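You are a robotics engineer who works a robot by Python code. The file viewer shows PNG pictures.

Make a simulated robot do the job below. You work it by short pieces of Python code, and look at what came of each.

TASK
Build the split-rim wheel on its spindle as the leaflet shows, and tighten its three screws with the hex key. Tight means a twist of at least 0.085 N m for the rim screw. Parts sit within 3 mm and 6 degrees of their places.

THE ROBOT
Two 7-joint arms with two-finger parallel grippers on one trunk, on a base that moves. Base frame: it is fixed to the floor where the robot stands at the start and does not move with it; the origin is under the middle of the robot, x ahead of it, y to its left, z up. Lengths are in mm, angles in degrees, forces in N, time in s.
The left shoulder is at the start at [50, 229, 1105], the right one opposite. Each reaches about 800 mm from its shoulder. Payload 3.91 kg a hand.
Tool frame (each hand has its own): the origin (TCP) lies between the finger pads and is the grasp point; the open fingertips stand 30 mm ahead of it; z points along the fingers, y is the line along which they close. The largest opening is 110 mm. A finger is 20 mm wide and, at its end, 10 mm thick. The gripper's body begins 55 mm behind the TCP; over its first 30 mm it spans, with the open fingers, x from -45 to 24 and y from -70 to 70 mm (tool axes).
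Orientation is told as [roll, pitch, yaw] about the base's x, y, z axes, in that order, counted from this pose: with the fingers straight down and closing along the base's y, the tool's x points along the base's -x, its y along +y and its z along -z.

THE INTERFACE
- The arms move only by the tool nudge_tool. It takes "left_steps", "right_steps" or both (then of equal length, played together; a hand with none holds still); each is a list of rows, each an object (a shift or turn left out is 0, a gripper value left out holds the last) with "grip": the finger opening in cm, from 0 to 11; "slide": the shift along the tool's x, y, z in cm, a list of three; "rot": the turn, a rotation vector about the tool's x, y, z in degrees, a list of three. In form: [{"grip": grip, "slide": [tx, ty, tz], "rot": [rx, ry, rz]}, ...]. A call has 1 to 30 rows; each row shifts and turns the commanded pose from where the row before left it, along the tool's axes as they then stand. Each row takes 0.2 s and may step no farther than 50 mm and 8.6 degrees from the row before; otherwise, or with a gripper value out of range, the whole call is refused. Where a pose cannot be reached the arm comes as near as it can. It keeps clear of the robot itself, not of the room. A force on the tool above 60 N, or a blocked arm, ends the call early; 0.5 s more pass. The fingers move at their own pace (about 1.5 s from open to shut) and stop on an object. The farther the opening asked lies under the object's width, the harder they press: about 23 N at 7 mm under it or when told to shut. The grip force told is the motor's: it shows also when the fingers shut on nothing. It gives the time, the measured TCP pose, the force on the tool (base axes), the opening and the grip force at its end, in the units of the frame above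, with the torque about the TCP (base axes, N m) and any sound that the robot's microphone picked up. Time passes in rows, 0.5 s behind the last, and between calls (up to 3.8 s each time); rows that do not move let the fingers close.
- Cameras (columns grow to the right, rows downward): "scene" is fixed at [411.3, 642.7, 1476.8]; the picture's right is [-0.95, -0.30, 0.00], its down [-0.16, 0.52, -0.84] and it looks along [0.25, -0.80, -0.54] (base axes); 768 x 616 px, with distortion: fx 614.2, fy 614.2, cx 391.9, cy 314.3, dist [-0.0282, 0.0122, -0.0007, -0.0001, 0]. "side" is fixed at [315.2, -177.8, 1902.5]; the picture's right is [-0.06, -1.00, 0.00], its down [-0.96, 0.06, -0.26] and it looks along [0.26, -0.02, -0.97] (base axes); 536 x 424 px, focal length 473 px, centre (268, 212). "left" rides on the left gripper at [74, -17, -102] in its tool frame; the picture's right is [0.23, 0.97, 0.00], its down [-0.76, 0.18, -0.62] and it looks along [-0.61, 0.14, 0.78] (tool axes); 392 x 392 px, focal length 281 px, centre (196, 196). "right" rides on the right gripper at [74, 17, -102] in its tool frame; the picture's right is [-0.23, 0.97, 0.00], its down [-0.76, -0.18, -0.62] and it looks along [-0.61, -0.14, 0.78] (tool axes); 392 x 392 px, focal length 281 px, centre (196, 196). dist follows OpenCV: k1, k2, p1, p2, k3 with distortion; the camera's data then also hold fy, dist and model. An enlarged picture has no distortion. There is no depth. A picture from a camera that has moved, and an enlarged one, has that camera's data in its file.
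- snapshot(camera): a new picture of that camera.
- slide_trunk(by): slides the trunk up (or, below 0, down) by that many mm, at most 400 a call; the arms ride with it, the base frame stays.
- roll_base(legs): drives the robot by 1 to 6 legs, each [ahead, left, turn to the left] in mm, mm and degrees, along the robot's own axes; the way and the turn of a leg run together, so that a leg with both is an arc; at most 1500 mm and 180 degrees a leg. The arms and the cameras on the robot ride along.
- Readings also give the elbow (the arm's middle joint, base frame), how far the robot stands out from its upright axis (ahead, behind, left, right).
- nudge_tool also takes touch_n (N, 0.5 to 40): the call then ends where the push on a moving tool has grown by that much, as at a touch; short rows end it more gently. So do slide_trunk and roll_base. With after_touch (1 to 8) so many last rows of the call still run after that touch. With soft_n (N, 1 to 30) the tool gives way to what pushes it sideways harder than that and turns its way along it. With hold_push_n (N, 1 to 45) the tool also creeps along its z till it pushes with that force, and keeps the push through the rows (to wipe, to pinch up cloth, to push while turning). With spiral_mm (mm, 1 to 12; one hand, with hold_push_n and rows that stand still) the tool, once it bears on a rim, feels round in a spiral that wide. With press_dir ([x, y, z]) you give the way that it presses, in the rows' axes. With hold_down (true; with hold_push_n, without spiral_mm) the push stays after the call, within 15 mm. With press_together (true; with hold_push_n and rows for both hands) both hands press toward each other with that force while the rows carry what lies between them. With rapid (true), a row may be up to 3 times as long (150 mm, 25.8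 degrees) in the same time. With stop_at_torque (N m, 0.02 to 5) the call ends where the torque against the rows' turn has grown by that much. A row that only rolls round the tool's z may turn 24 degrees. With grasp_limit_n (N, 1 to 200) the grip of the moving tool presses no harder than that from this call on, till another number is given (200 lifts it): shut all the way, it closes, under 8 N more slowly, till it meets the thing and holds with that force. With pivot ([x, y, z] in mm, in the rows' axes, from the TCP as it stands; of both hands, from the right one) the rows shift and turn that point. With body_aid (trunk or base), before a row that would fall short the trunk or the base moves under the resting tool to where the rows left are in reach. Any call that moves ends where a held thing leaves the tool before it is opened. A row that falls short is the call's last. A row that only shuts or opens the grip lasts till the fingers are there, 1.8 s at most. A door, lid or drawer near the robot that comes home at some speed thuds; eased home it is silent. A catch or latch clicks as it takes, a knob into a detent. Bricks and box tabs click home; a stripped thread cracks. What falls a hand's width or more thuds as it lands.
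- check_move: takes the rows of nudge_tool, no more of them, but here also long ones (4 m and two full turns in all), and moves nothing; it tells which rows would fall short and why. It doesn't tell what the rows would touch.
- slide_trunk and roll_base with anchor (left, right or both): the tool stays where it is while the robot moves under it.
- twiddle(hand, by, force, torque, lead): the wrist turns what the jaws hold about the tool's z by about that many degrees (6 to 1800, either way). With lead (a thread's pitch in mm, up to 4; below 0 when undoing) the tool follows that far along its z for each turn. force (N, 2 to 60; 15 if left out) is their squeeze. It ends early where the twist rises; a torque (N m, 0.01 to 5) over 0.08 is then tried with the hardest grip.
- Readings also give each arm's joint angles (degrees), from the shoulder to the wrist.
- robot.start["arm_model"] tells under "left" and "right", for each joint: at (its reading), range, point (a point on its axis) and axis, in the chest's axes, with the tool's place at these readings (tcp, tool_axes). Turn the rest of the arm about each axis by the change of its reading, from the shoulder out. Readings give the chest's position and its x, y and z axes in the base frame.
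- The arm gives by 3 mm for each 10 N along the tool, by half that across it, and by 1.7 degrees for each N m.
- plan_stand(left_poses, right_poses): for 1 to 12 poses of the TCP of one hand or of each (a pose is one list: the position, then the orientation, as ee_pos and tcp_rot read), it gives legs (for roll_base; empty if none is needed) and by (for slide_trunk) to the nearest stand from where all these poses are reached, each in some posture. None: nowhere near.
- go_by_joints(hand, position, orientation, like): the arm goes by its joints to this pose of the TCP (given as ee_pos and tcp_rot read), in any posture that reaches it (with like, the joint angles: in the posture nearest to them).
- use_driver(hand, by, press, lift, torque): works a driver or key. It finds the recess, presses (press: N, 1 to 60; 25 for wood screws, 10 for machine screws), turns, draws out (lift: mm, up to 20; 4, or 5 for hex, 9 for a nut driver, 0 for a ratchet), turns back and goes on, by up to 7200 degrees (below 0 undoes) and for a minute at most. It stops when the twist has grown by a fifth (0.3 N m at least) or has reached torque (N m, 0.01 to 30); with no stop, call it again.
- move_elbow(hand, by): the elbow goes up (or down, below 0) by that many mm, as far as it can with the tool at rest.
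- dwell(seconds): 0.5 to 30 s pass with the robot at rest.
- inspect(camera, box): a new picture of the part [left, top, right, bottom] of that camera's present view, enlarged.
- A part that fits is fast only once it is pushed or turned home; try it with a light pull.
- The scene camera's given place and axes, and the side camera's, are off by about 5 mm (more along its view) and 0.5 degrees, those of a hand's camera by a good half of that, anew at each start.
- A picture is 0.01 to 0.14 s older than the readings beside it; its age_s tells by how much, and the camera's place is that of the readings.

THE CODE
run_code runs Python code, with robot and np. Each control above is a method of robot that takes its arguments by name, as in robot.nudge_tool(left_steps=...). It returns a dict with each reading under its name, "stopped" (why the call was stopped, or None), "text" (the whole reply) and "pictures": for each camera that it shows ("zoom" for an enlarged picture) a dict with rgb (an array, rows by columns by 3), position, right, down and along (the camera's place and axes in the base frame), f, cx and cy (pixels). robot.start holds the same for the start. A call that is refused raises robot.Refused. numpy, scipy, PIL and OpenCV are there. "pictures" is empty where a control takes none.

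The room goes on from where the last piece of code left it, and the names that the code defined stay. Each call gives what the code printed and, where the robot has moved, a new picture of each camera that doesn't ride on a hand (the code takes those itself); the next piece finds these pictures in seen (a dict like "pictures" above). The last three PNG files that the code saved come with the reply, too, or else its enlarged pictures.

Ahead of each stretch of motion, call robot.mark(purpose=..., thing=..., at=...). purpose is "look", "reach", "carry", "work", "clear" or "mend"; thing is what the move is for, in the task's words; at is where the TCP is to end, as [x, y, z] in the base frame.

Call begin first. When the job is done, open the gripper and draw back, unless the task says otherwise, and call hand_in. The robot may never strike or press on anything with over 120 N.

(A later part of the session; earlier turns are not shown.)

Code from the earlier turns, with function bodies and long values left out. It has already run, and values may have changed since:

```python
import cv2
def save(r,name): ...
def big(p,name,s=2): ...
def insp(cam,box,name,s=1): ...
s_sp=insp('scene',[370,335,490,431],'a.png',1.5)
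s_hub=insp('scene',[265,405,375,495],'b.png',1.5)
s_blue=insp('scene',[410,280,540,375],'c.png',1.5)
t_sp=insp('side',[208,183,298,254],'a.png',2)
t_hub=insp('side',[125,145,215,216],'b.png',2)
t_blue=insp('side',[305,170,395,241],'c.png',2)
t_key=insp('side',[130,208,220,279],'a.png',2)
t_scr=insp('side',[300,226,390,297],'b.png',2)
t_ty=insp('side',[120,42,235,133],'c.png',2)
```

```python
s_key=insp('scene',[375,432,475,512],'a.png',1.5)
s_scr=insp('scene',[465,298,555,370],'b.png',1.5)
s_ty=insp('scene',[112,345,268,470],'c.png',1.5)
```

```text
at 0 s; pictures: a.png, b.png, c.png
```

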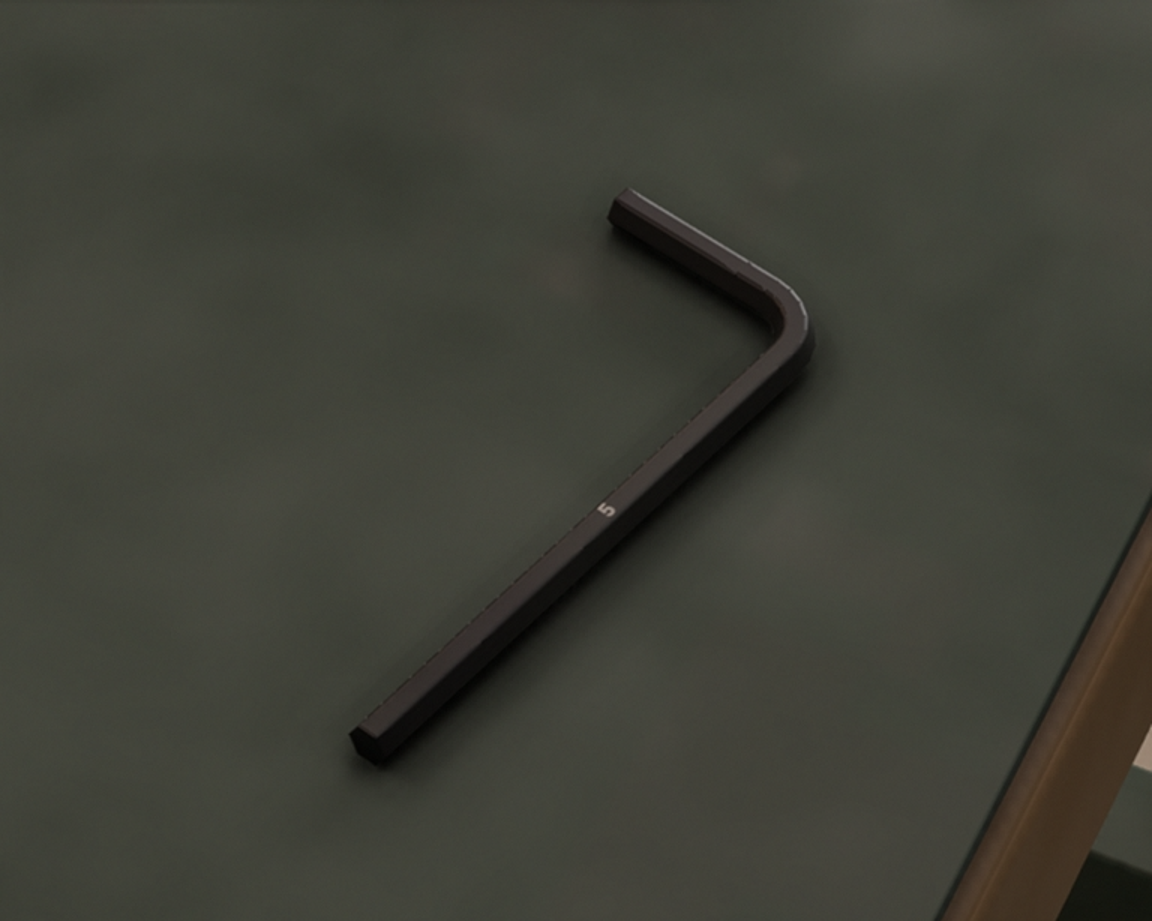

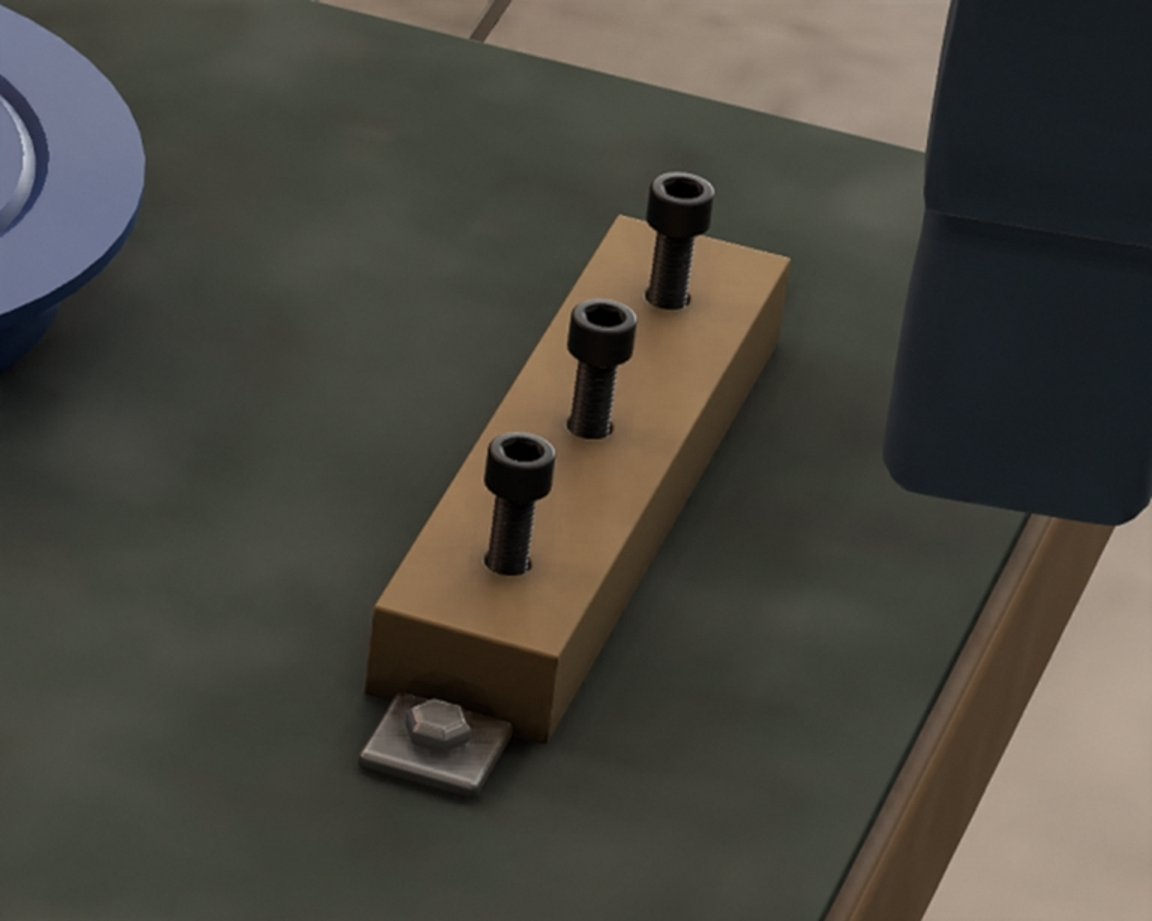

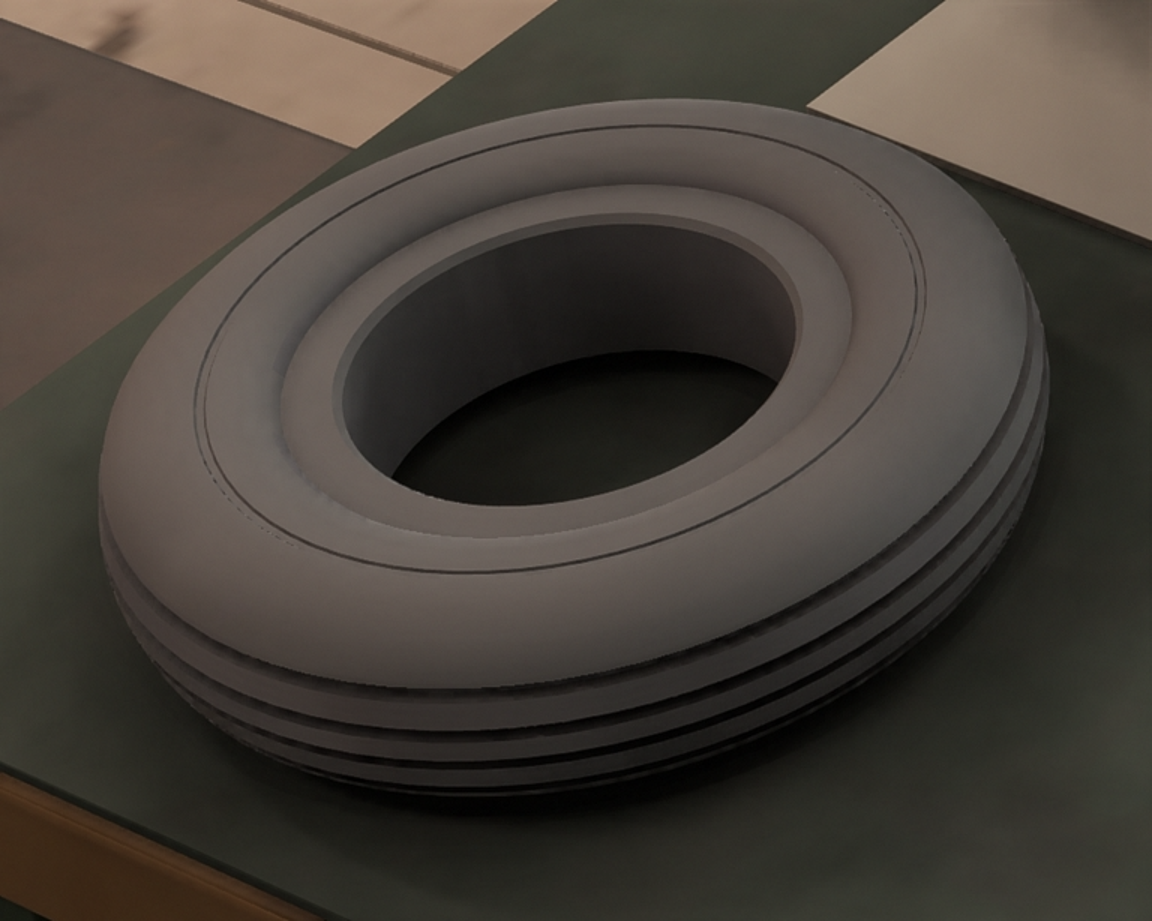

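```python
def ray(p,u,v,s=1):
    # pixel in a picture shown enlarged by s
    u=(u+0.5)/s-0.5; v=(v+0.5)/s-0.5
    d=p['along']+p['right']*(u-p['cx'])/p['f']+p['down']*(v-p['cy'])/p['f']
    return np.array(p['position'],float), d/np.linalg.norm(d)
def tri(*rays):
    A=np.zeros((3,3));b=np.zeros(3)
    for o,d in rays:
        M=np.eye(3)-np.outer(d,d);A+=M;b+=M@o
    x=np.linalg.solve(A,b)
    return x,[float(np.linalg.norm(np.cross(x-o,d))) for o,d in rays]
def onz(r,z):
    o,d=r; return o+d*(z-o[2])/d[2]
def proj(p,X,s=1):
    d=np.array(X,float)-p['position']
    w=d@p['along']
    return np.array([(p['cx']+p['f']*(d@p['right'])/w+0.5)*s-0.5,(p['cy']+p['f']*(d@p['down'])/w+0.5)*s-0.5])
np.set_printoptions(precision=2,suppress=True)
corr={
'sp_top':((s_sp,574,217),(t_sp,498,360)),
'boltFL':((s_sp,174,586),(t_sp,286,173)),
'boltFR':((s_sp,420,270),(t_sp,791,224)),
'boltNR':((s_sp,932,426),(t_sp,740,721)),
'boltNL':((s_sp,716,766),(t_sp,222,667)),
'keytop':((s_sp,623,290),(t_sp,495,426)),
'hubtop':((s_hub,571,306),(t_hub,479,341)),
'hubh1':((s_hub,441,547),(t_hub,362,345)),
'hubh2':((s_hub,784,439),(t_hub,535,517)),
'bluec':((s_blue,330,296),(t_blue,553,407)),
'blueh1':((s_blue,279,359),(t_blue,401,391)),
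'blueh2':((s_blue,251,238),(t_blue,636,290)),
'blueh3':((s_blue,461,293),(t_blue,621,540)),
's1':((s_scr,521,450),(t_scr,331,381)),
's2':((s_scr,603,316),(t_scr,541,403)),
's3':((s_scr,681,188),(t_scr,752,425)),
'blk1':((s_scr,374,608),(t_scr,223,318)),
'blk2':((s_scr,558,657),(t_scr,211,457)),
'blk3':((s_scr,790,259),(t_scr,832,523)),
'blk4':((s_scr,620,215),(t_scr,838,381)),
'key5':((s_key,606,510),(t_key,509,440)),
'keylong':((s_key,367,729),(t_key,292,358)),
'keyshort':((s_key,622,196),(t_key,785,367)),
}
P={}
for k,(a,b) in corr.items():
    P[k],e=tri(ray(*a,1.5),ray(*b,2)); print(k,P[k],np.round(e,1))
r=robot.snapshot(camera='left'); hl0=r['pictures']['left']; big(hl0,'a.png',2)
r=robot.snapshot(camera='right'); hr0=r['pictures']['right']; big(hr0,'b.png',2)
```

```text
sp_top [ 593.22 -153.7   861.35] [2.1 2.1]
boltFL [ 652.49 -110.97  797.58] [2.1 2.1]
boltFR [ 635.99 -213.55  795.83] [2.5 2.5]
boltNR [ 533.77 -196.54  795.99] [2.9 2.9]
boltNL [550.46 -93.78 798.04] [2.4 2.4]
keytop [ 583.52 -152.14  848.8 ] [2.2 2.2]
hubtop [710.15  43.52 834.55] [1.3 1.3]
hubh1 [719.56  72.34 811.15] [1.5 1.5]
hubh2 [680.48  37.37 810.76] [1.5 1.5]
bluec [ 616.69 -398.86  803.17] [3.1 3.1]
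blueh1 [ 621.6  -368.24  804.02] [3. 3.]
blueh2 [ 640.32 -418.53  802.85] [3.1 3.1]
blueh3 [ 588.16 -409.59  802.94] [3.2 3.2]
s1 [ 487.66 -327.39  817.18] [3.4 3.4]
s2 [ 481.08 -367.86  816.39] [3.6 3.6]
s3 [ 474.49 -408.49  815.66] [3.8 3.8]
blk1 [ 504.73 -309.97  796.76] [3.4 3.4]
blk2 [ 477.02 -305.03  797.43] [3.3 3.3]
blk3 [ 457.26 -426.51  794.51] [3.9 3.9]
blk4 [ 484.99 -430.98  794.69] [3.6 3.6]
key5 [545.08  35.69 792.3 ] [2.1 2.1]
keylong [564.31  78.94 792.86] [1.9 1.9]
keyshort [557.05 -19.61 790.57] [2.3 2.3]
at 0 s; pictures: a.png, b.png
```

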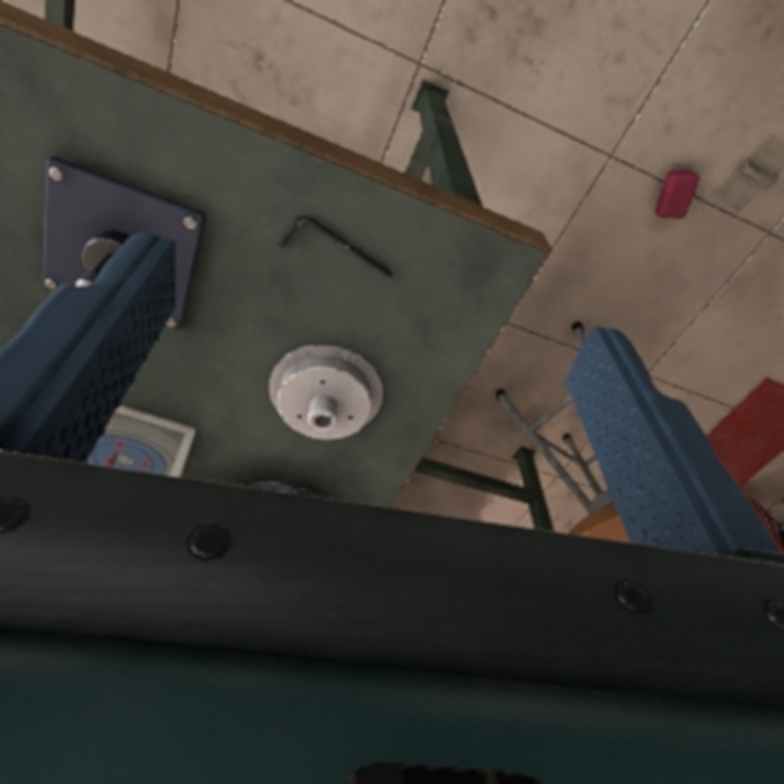

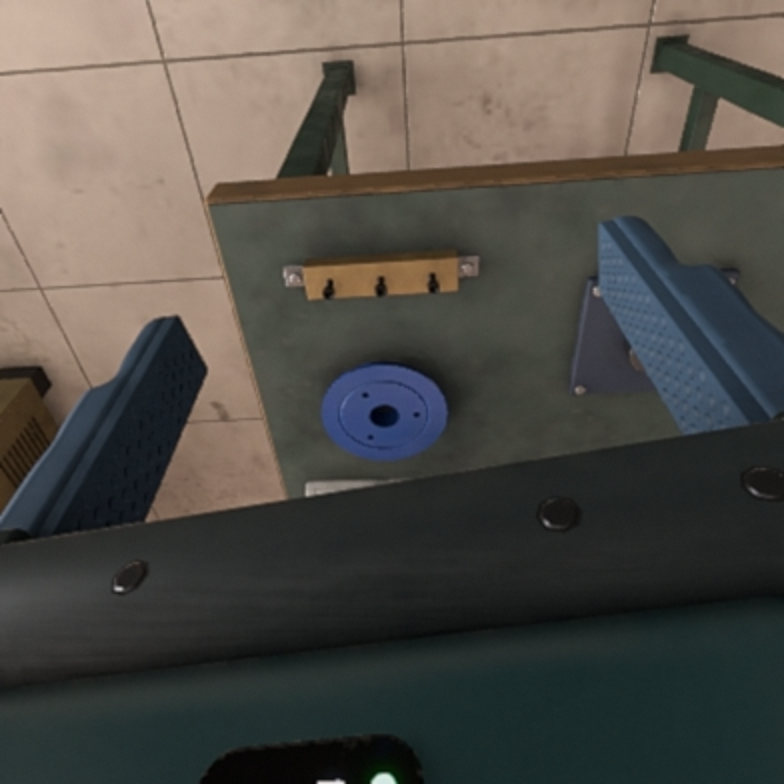

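```python
l_hub=insp('left',[128,162,198,232],'a.png',2.5)
l_key=insp('left',[133,88,203,158],'b.png',2.5)
l_sp=insp('left',[12,70,112,170],'c.png',2.5)
print({a:b for a,b in l_sp.items() if a!='rgb'}, l_sp['rgb'].shape)
```

```text
{'position': array([ 339.7,   20.6, 1255.3]), 'right': array([-0.23,  0.97, -0.  ]), 'down': array([0.76, 0.18, 0.62]), 'along': array([ 0.61,  0.14, -0.78]), 'f': 1101.4, 'cx': 721.3, 'cy': 493.9, 'age_s': 0.093} (392, 392, 3)
at 0 s; pictures: a.png, b.png, c.png
```

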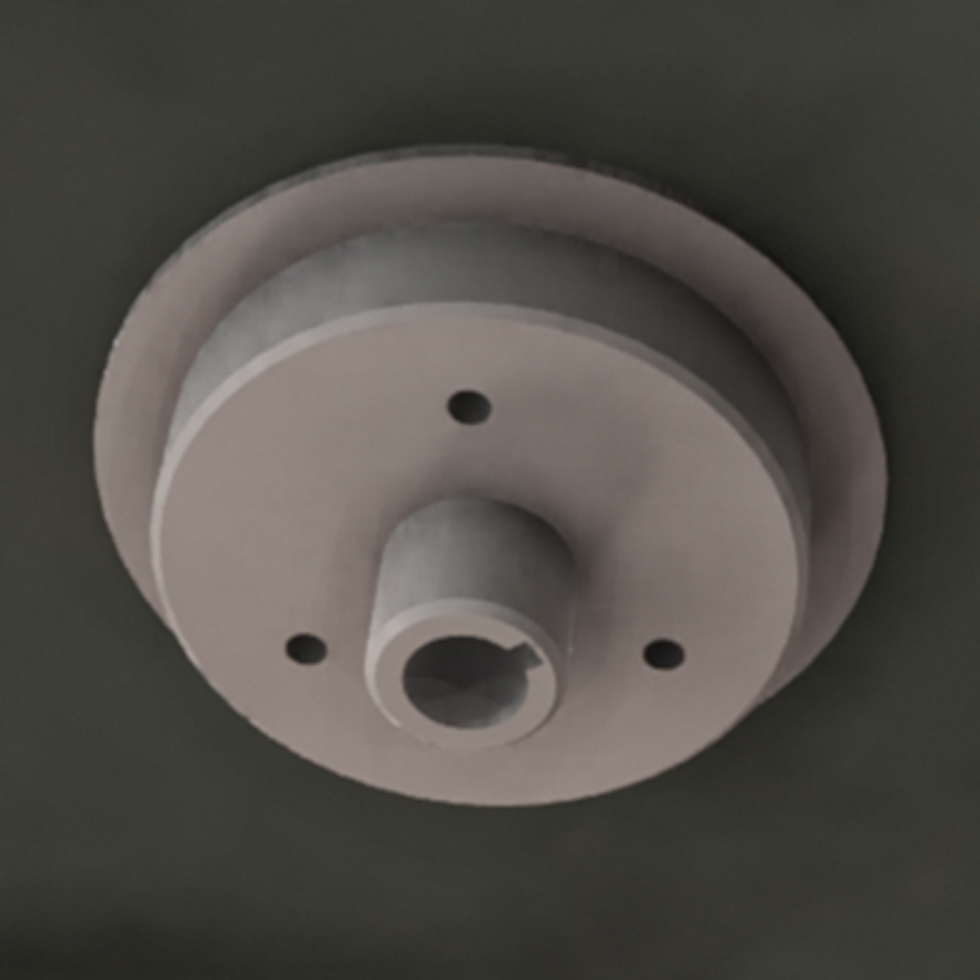

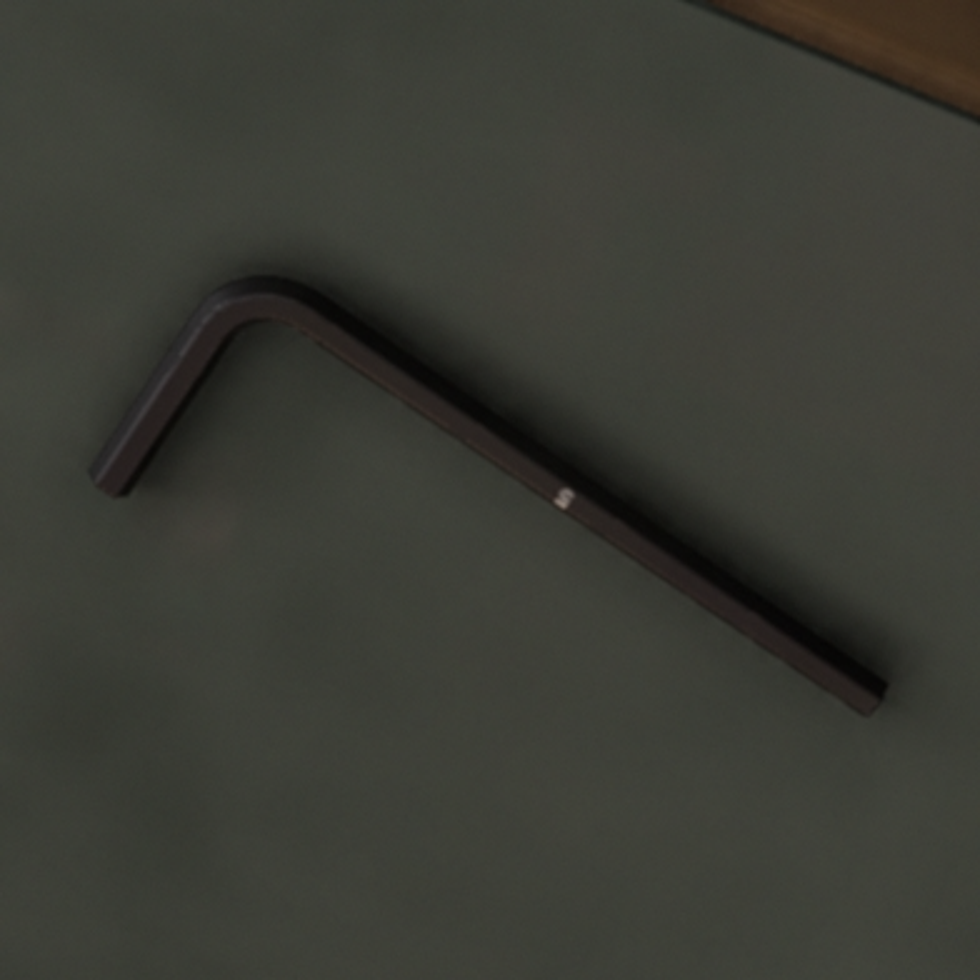

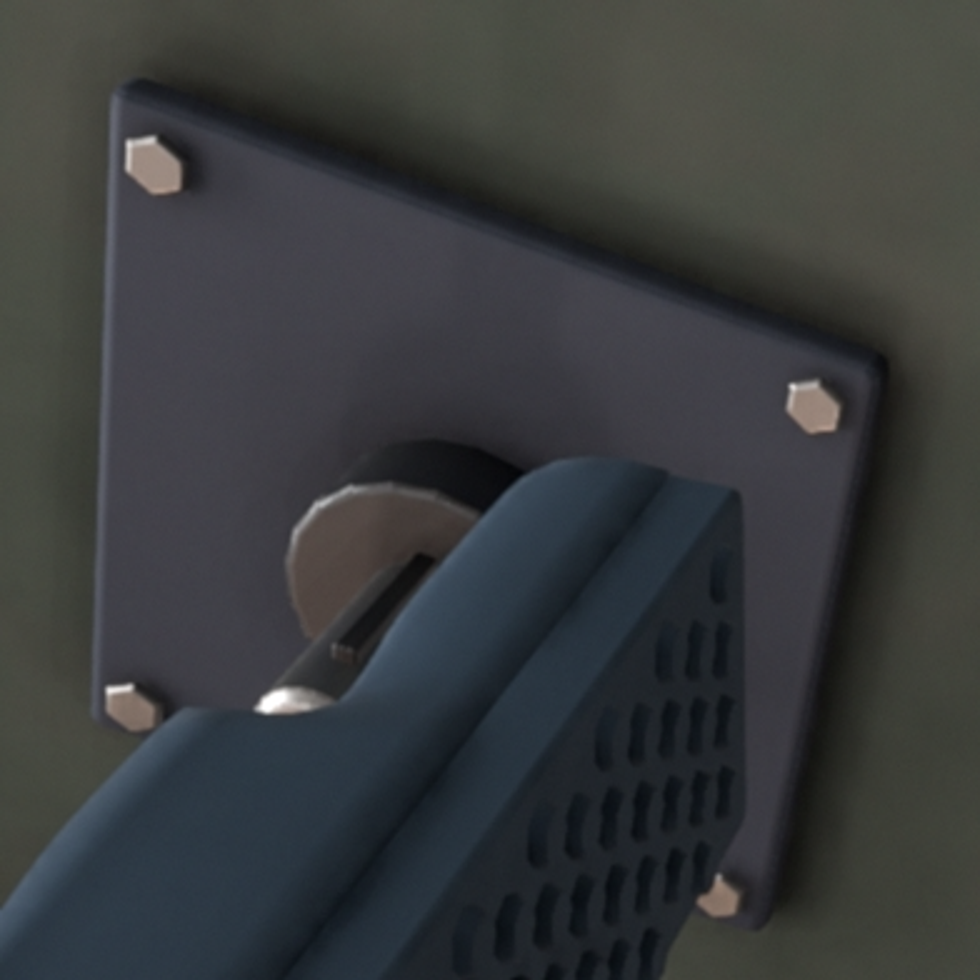

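```python
r_blue=insp('right',[157,172,227,242],'a.png',2.5)
r_scr=insp('right',[138,90,244,196],'b.png',2.5)
r_sp=insp('right',[275,115,375,215],'c.png',2.5)
```

```text
at 0 s; pictures: a.png, b.png, c.png
```

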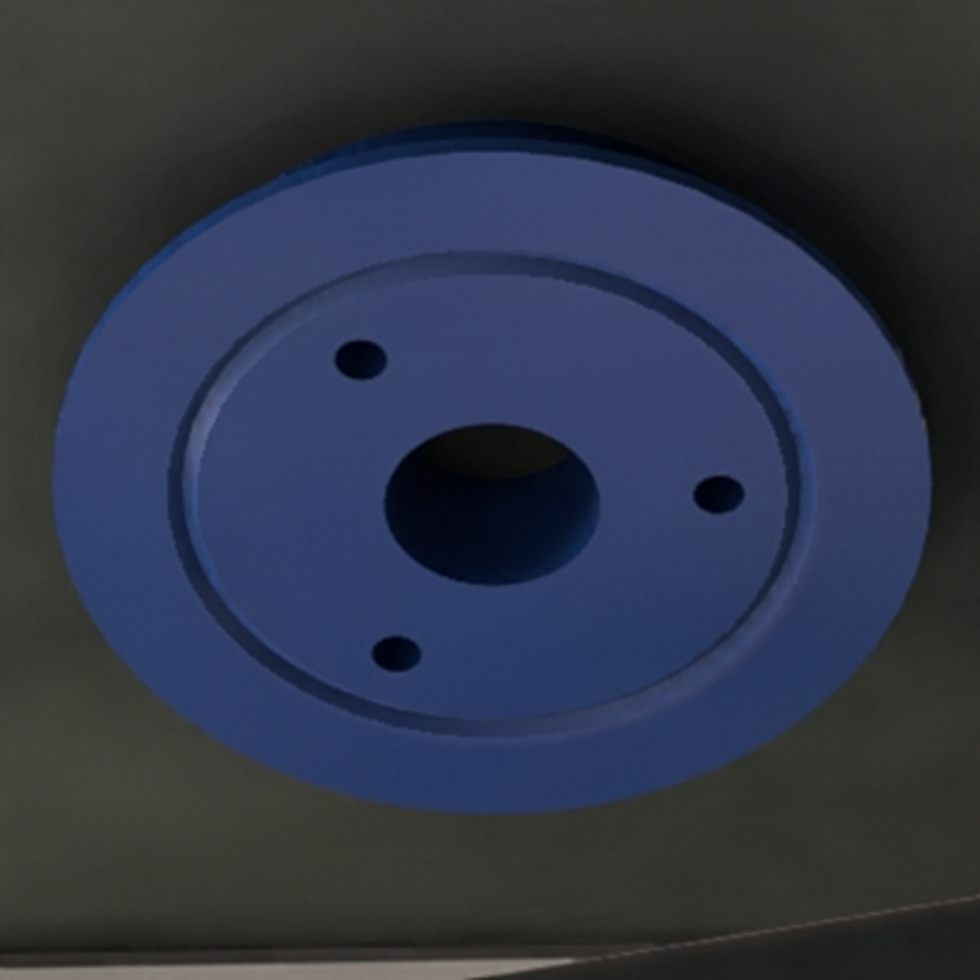

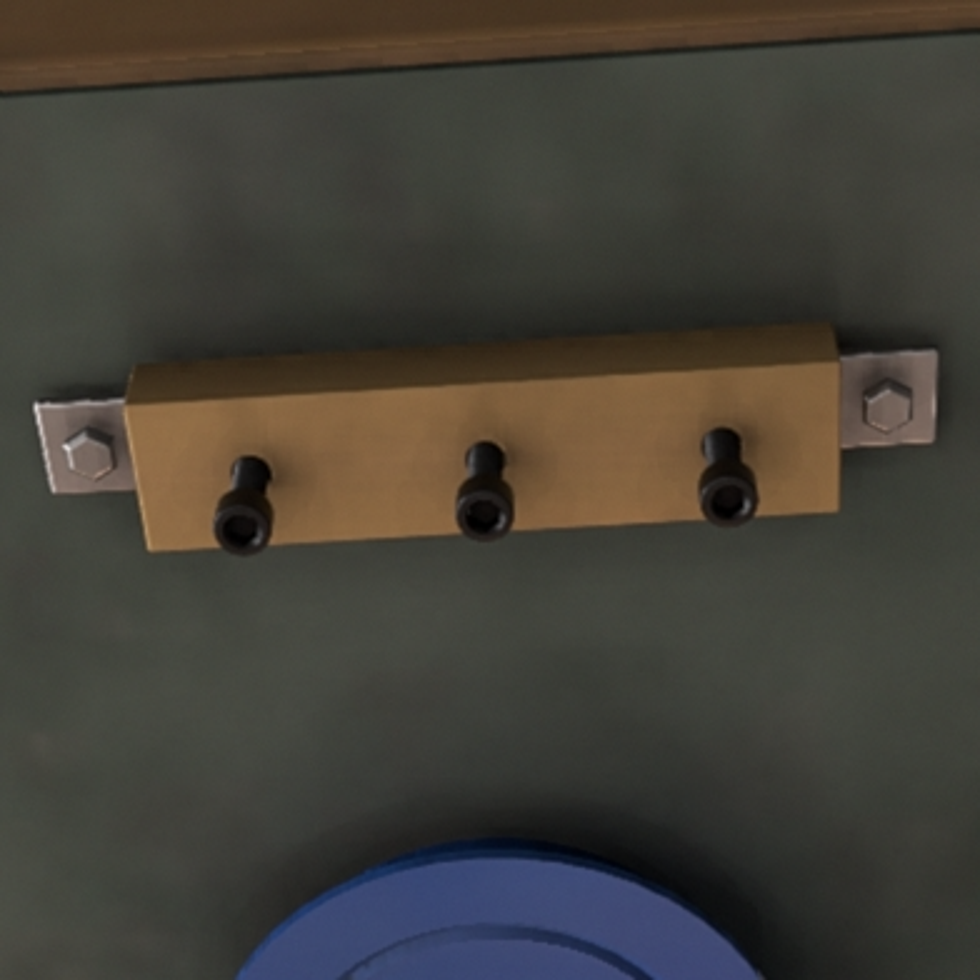

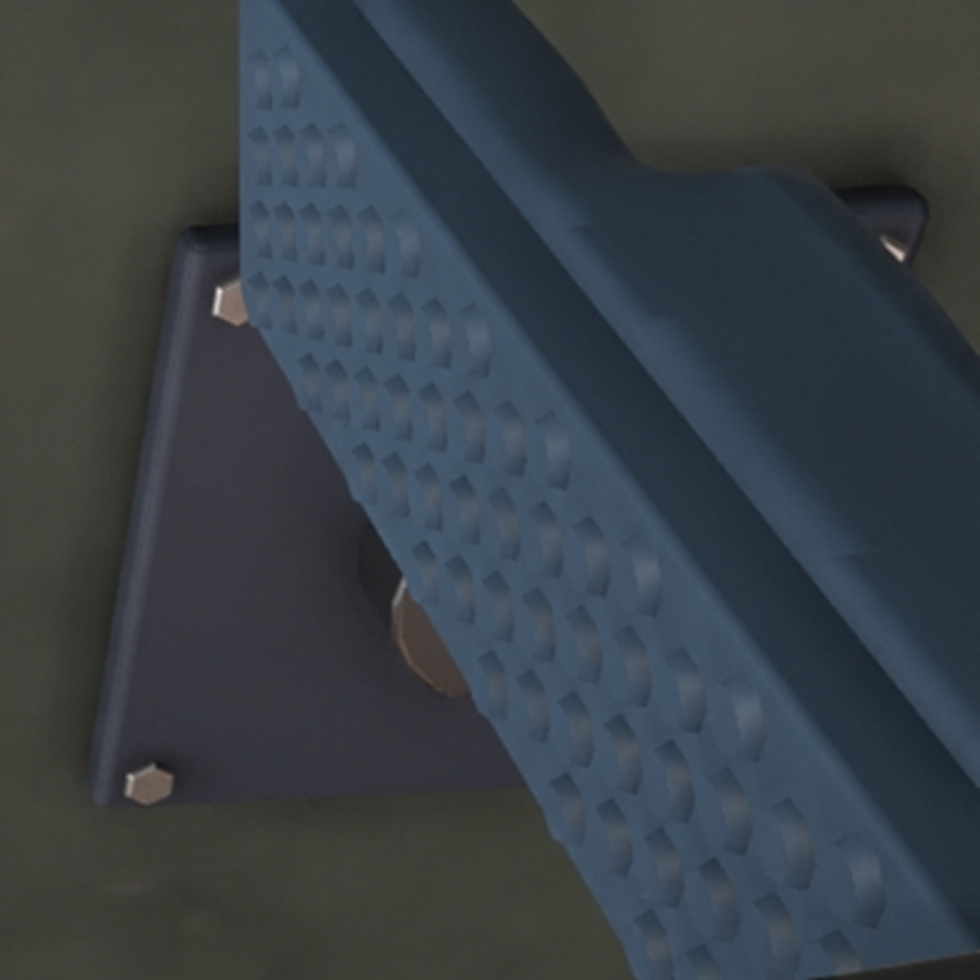

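```python
from scipy.optimize import least_squares
from scipy.spatial.transform import Rotation as Rot
OBS=[]  # (camname,pic,u,v,name,sigma px)
def add(cam,p,s,d,sig=1.0):
    for k,(u,v) in d.items(): OBS.append((cam,p,(u+0.5)/s,(v+0.5)/s,k,sig))
for k,(a,b) in corr.items():
    sg=2.5 if k in('keylong','keyshort','keytop') else 1.0
    add('scene',a[0],1.5,{k:a[1:]},sg); add('side',b[0],2,{k:b[1:]},sg*0.7)
add('side',t_hub,2,{'hubh3':(614,280)},0.7)
add('left',l_hub,2.5,{'hubtop':(466,681),'hubh1':(664,654),'hubh2':(469,407),'hubh3':(306,649)},0.6)
add('left',l_key,2.5,{'key5':(564,498)},0.6)
add('left',l_sp,2.5,{'boltNR':(154,167),'boltNL':(813,409),'boltFR':(131,709),'keytop':(344,655)},0.7)
add('right',r_blue,2.5,{'bluec':(492,503),'blueh1':(719,494),'blueh2':(396,653),'blueh3':(361,359)},0.6)
add('right',r_scr,2.5,{'s1':(728,501),'s2':(485,515),'s3':(242,528),'blk1':(839,511),'blk2':(839,361),'blk3':(126,405),'blk4':(148,551)},0.7)
add('right',r_sp,2.5,{'boltFR':(149,785)},0.7)
CAMS=['scene','side','left','right']
PRI={'scene':(5,0.5),'side':(5,0.5),'left':(2.5,0.28),'right':(2.5,0.28)}
CC={c:np.zeros(6) for c in CAMS}
def camfix(cam,p,c=None):
    c=CC[cam] if c is None else c
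    R=np.array([p['right'],p['down'],p['along']],float).T
    U,_,Vt=np.linalg.svd(R);R=U@Vt
    o=np.array(p['position'],float)+R@c[:3]
    R=R@Rot.from_rotvec(np.radians(c[3:])).as_matrix()
    return o,R
def projc(cam,p,X,c=None):
    o,R=camfix(cam,p,c); d=(np.array(X,float)-o)@R
    return np.stack([p['cx']+p['f']*d[...,0]/d[...,2],p['cy']+p['f']*d[...,1]/d[...,2]],-1)
def rayc(cam,p,u,v,s=1):
    o,R=camfix(cam,p); u=(u+.5)/s; v=(v+.5)/s
    d=R@np.array([(u-p['cx'])/p['f'],(v-p['cy'])/p['f'],1]); return o,d/np.linalg.norm(d)
LEVEL=[['boltFL','boltFR','boltNR','boltNL'],['hubh1','hubh2','hubh3'],['bluec','blueh1','blueh2','blueh3'],['s1','s2','s3'],['blk1','blk2','blk3','blk4']]
EXTRA=[]
def vert(Q):
    r=list(((Q['boltFL']+Q['boltFR']+Q['boltNR']+Q['boltNL'])/4-Q['sp_top'])[:2]/0.15)
    r+=list(((Q['hubh1']+Q['hubh2']+Q['hubh3'])/3-Q['hubtop'])[:2]/0.15)
    return r
EXTRA.append(vert)
P['hubh3']=np.array([730,20,811.])
def BA(verbose=True):
    names=sorted({o[4] for o in OBS})
    def unpack(x):
        C={c:x[6*i:6*i+6] for i,c in enumerate(CAMS)}
        Q={n:x[24+3*i:27+3*i] for i,n in enumerate(names)}
        return C,Q
    groups={}
    for o in OBS: groups.setdefault((o[0],id(o[1])),[]).append(o)
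    def f(x):
        C,Q=unpack(x); r=[]
        for (cam,_),g in groups.items():
            uv=projc(cam,g[0][1],np.array([Q[o[4]] for o in g]),C[cam])
            r+=list(((uv-np.array([o[2:4] for o in g]))/np.array([[o[5]] for o in g])).ravel())
        for c in CAMS:
            r+=list(C[c][:3]/PRI[c][0])+list(C[c][3:]/PRI[c][1])
        for g in LEVEL:
            z=np.array([Q[n][2] for n in g]); r+=list((z-z.mean())/0.1)
        for e in EXTRA: r+=list(e(Q))
        return np.array(r)
    x0=np.concatenate([CC[c] for c in CAMS]+[P[n] for n in names])
    s=least_squares(f,x0,loss='soft_l1',f_scale=2)
    C,Q=unpack(s.x); CC.update(C); P.update(Q)
    cov=np.linalg.inv(s.jac.T@s.jac); sd=np.sqrt(np.diag(cov))
    if verbose:
        print('cost',s.cost,len(s.fun))
        for i,c in enumerate(CAMS): print(c,CC[c],sd[6*i:6*i+6])
        for i,n in enumerate(names): print(n,P[n],sd[24+3*i:27+3*i])
        for o in OBS:
            e=projc(o[0],o[1],P[o[4]])-o[2:4]
            if np.linalg.norm(e)>2*o[5]: print('res',o[0],o[4],e)
BA()
```

```text
cost 10.108727042590841 182
scene [-2.58 -0.16 -1.83  0.48  0.44 -0.21] [3.18 2.78 3.69 0.11 0.16 0.14]
side [ 1.06  0.38  3.49  0.17  0.01 -0.23] [3.   3.29 3.22 0.17 0.16 0.16]
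left [ 0.91 -2.89 -0.09 -0.03  0.23  0.23] [1.92 2.19 1.72 0.17 0.18 0.16]
right [-0.29  3.01 -0.55 -0.23 -0.04  0.01] [2.09 2.28 1.82 0.18 0.18 0.16]
blk1 [ 502.31 -309.51  811.62] [2.35 2.34 3.22]
blk2 [ 474.84 -305.03  811.65] [2.3  2.31 3.22]
blk3 [ 455.14 -423.71  811.63] [2.4  2.71 3.22]
blk4 [ 482.51 -428.46  811.63] [2.45 2.74 3.22]
bluec [ 612.44 -396.5   819.46] [2.69 2.7  3.23]
blueh1 [ 617.6  -366.67  819.48] [2.67 2.6  3.23]
blueh2 [ 635.84 -415.77  819.48] [2.79 2.79 3.24]
blueh3 [ 584.36 -407.12  819.47] [2.62 2.71 3.23]
boltFL [ 649.21 -113.39  808.52] [2.61 2.14 3.22]
boltFR [ 632.45 -214.77  808.52] [2.6  2.26 3.22]
boltNL [548.17 -96.69 808.52] [2.32 2.02 3.22]
boltNR [ 531.29 -198.06  808.51] [2.32 2.13 3.22]
hubh1 [716.41  68.47 819.23] [2.84 2.3  3.22]
hubh2 [677.52  33.65 819.23] [2.69 2.2  3.21]
hubh3 [727.22  17.28 819.22] [2.87 2.26 3.22]
hubtop [707.04  39.85 842.68] [2.79 2.24 3.12]
key5 [543.18  31.58 800.66] [2.34 2.07 3.25]
keylong [562.37  74.55 800.5 ] [2.43 2.22 3.36]
keyshort [554.9  -23.26 799.87] [2.39 2.13 3.36]
keytop [ 580.87 -154.    860.  ] [2.42 2.09 3.1 ]
s1 [ 485.38 -326.92  831.76] [2.32 2.36 3.13]
s2 [ 478.78 -366.56  831.76] [2.35 2.48 3.13]
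s3 [ 472.13 -406.38  831.76] [2.39 2.62 3.13]
sp_top [ 590.33 -155.7   872.29] [2.43 2.1  2.98]
at 0 s; pictures: none, as the robot has not moved
```

```python
def fitcirc(views,x0,fix={}):
    # views: list of (cam,pic,s,pts) ; params cx,cy,z,r
    keys=['x','y','z','r']; free=[i for i,k in enumerate(keys) if k not in fix]
    x0=np.array(x0,float)
    for k,v in fix.items(): x0[keys.index(k)]=v
    rs=[rayc(c,p,u,v,s) for c,p,s,pts in views for u,v in pts]
    def f(y):
        x=x0.copy(); x[free]=y
        return [np.hypot(*(onz(r,x[2])[:2]-x[:2]))-x[3] for r in rs]
    s=least_squares(f,x0[free]); x=x0.copy(); x[free]=s.x
    return x,float(np.std(s.fun))
print('hub flange top',fitcirc([('scene',s_hub,1.5,[(191,565),(982,520),(560,831),(300,758),(850,741)]),('side',t_hub,2,[(242,430),(811,400),(540,149),(515,685)]),('left',l_hub,2.5,[(94,445),(887,480),(470,155)])],[707,40,800,54]))
print('hub drum top inner',fitcirc([('scene',s_hub,1.5,[(265,455),(893,420),(550,659),(600,208)]),('side',t_hub,2,[(281,400),(729,370),(490,596),(515,170)]),('left',l_hub,2.5,[(162,540),(799,570),(470,318),(500,805)])],[707,40,819,44]))
print('hub drum base',fitcirc([('scene',s_hub,1.5,[(560,768),(350,704),(800,690)]),('side',t_hub,2,[(753,410),(510,633)]),('left',l_hub,2.5,[(470,221)])],[707,40,800,44],{'x':707.04,'y':39.8}))
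print('hub bore',fitcirc([('scene',s_hub,1.5,[(511,308),(632,303),(575,263),(555,348)]),('side',t_hub,2,[(435,342),(524,339),(481,299),(479,383)])],[707,40,842,8]))
print('hub boss base',fitcirc([('scene',s_hub,1.5,[(483,440),(578,493),(675,430)]),('side',t_hub,2,[(574,380),(505,447)])],[707,40,819,14],{'x':707.04,'y':39.8,'z':819.2}))
print('blue top',fitcirc([('scene',s_blue,1.5,[(77,290),(587,315),(330,167),(335,437)]),('side',t_blue,2,[(261,400),(846,420),(540,129),(570,692)]),('right',r_blue,2.5,[(53,480),(931,485),(490,151),(495,814)])],[612,-396,819,54]))
print('blue bore',fitcirc([('scene',s_blue,1.5,[(268,294),(394,298),(328,264),(333,329)]),('side',t_blue,2,[(480,405),(626,409),(550,337),(556,477)]),('right',r_blue,2.5,[(385,505),(600,502),(492,423),(492,585)])],[612,-396,819,14]))
print('blue bore bottom',fitcirc([('side',t_blue,2,[(530,368),(490,381),(595,400)]),('right',r_blue,2.5,[(492,478),(430,466),(555,466)])],[612,-396,800,14],{'x':612.5,'y':-396.5,'r':14.4}))
print('blue hole',fitcirc([('right',r_blue,2.5,[(694,494),(744,494),(719,475),(719,513)])],[617,-366,819,3],{'z':819.47}))
print('hub hole',fitcirc([('scene',s_hub,1.5,[(419,548),(463,547),(441,531),(441,564)])],[716,68,819,3],{'z':819.23}))
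print('tyre ring',fitcirc([('scene',s_ty,1.5,[(195,420),(926,290),(660,125),(460,573)]),('side',t_ty,2,[(227,410),(802,370),(530,126),(505,633)])],[900,40,840,70]))
print('tyre inner',fitcirc([('scene',s_ty,1.5,[(333,390),(803,320),(630,213),(510,506)]),('side',t_ty,2,[(338,400),(702,380),(530,224),(505,552)])],[900,40,840,45]))
print('tyre seat',fitcirc([('scene',s_ty,1.5,[(281,410),(852,320),(640,184)]),('side',t_ty,2,[(297,400),(742,375),(530,189)])],[900,40,840,55]))
print('tyre bottom',fitcirc([('scene',s_ty,1.5,[(395,475),(500,386),(650,350),(775,382)]),('side',t_ty,2,[(371,470),(440,345),(555,307),(690,367)])],[900,40,800,45]))
print('collar',fitcirc([('scene',s_sp,1.5,[(440,440),(689,440),(565,510)]),('side',t_sp,2,[(396,430),(619,430),(507,316),(505,532)])],[590,-155,820,22]))
print('spindle base',fitcirc([('scene',s_sp,1.5,[(517,430),(560,457)]),('side',t_sp,2,[(551,425)])],[590,-155,825,8],{'x':590.3,'y':-155.7}))
print('screw head',fitcirc([('side',t_scr,2,[(306,381),(356,381),(331,356)])],[485,-327,831,5],{'z':831}))
for nm,(a,b) in {'blkbot':((548,742),(204,471)),}.items():
    print(nm,tri(rayc('scene',s_scr,*a,1.5),rayc('side',t_scr,*b,2)))
print(tri(rayc('scene',s_scr,548,742,1.5),rayc('right',r_scr,832,323,2.5)))
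zs=robot.start['pictures']['side']; 
for nm,uv in {'leafTL':(220.5,25),'leafTR':(427.5,53.5),'leafBR':(391,168),'leafBL':(220.5,145)}.items():
    print(nm)
sc=robot.start['pictures']['scene']
def undist(u,v):
    K=np.array([[614.2,0,391.9],[0,614.2,314.3],[0,0,1]]); q=cv2.undistortPoints(np.array([[[u,v]]],float),K,sc['dist'],P=K); return q[0,0]
for a,b in [((220.5,25),(218,233)),((427.5,53.5),(358,158)),((391,168),(419,285)),((220.5,145),(306,391))]:
    print(tri(rayc('side',zs,*a),rayc('scene',sc,*undist(*b))))
for b in [(70,431),(418,592),(545,312)]: print('table',onz(rayc('scene',sc,*undist(*b)),796))
```

```text
hub flange top (array([707.05,  39.55, 798.24,  58.37]), 0.2103817499588272)
hub drum top inner (array([707.01,  39.8 , 819.27,  45.62]), 0.23983642423239832)
hub drum base (array([707.04,  39.8 , 799.07,  47.22]), 0.2633642435730033)
hub bore (array([707.03,  39.77, 842.75,   8.78]), 0.07116470392114438)
hub boss base (array([707.04,  39.8 , 819.2 ,  14.12]), 0.15024992192313022)
blue top (array([ 612.54, -396.55,  819.42,   58.34]), 0.17703131437495503)
blue bore (array([ 612.52, -396.49,  819.51,   14.36]), 0.19198487118918234)
blue bore bottom (array([ 612.5 , -396.5 ,  797.99,   14.4 ]), 0.279021665036321)
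blue hole (array([ 617.65, -366.67,  819.47,    3.34]), 0.011931468914970678)
hub hole (array([716.42,  68.52, 819.23,   3.18]), 0.04557074639415654)
tyre ring (array([944.81,  13.46, 846.04,  76.23]), 0.5686081842742327)
tyre inner (array([945.04,  13.07, 840.32,  49.27]), 0.3660930822395755)
tyre seat (array([944.78,  13.13, 840.77,  59.9 ]), 0.23674201158978847)
tyre bottom (array([944.67,  13.12, 800.77,  48.33]), 0.3048803819996621)
collar (array([ 590.2 , -155.82,  825.16,   22.  ]), 0.12496756953813336)
spindle base (array([ 590.3 , -155.7 ,  826.23,    8.58]), 0.14837361669662866)
screw head (array([ 485.5 , -326.95,  831.  ,    4.79]), 3.2467230932077375e-10)
blkbot (array([ 474.58, -305.13,  796.41]), [0.05299114384637939, 0.05299114384649432])
(array([ 474.66, -304.8 ,  796.73]), [0.18054880842860183, 0.18054880842857432])
leafTL
leafTR
leafBR
leafBL
(array([ 936.49, -121.51, 1063.74]), [2.565218777448003, 2.565218777447903])
(array([ 848.15, -534.2 , 1063.4 ]), [0.6541093717866686, 0.6541093717863828])
(array([ 702.13, -509.46,  797.55]), [1.6311268211643446, 1.6311268211643979])
(array([788.44, -90.82, 801.43]), [0.02027094987374572, 0.020270949873948303])
table [1108.44  109.6   796.  ]
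table [508.46 211.11 796.  ]
table [ 421.46 -482.92  796.  ]
at 0 s; pictures: none, as the robot has not moved
```

```python
t_base=insp('side',[90,230,336,424],'a.png',2)
s_base=insp('scene',[440,350,768,616],'b.png',1.5)
print(robot.plan_stand(left_poses=[[880,50,850,0,0,60],[707,40,860,0,0,0],[590,-156,900,0,0,0]],right_poses=[[612,-396,850,0,0,0],[472,-406,860,0,0,0],[590,-156,950,0,0,0]]))
print(robot.plan_stand(left_poses=[[707,40,860,0,0,0],[590,-156,900,0,0,0]]))
for h in ['left','right']:
    m=robot.start['arm_model'][h]; p=np.array(m['point']); print(np.linalg.norm(p[3]-p[1]),np.linalg.norm(p[5]-p[3]))
```

```text
{'stopped': None, 'text': 'legs: [[225.0, -75.0, 0.0], [0.0, 0.0, -30.0]]\nby: 0.0', 'legs': [[225.0, -75.0, 0.0], [0.0, 0.0, -30.0]], 'by': 0.0, 'pictures': {}}
{'stopped': None, 'text': 'legs: [[225.0, -75.0, 0.0]]\nby: 0.0', 'legs': [[225.0, -75.0, 0.0]], 'by': 0.0, 'pictures': {}}
310.65379444004867 300.7141832371729
310.6472114795174 300.66840539039015
at 0 s; pictures: scene, side, a.png, b.png
```

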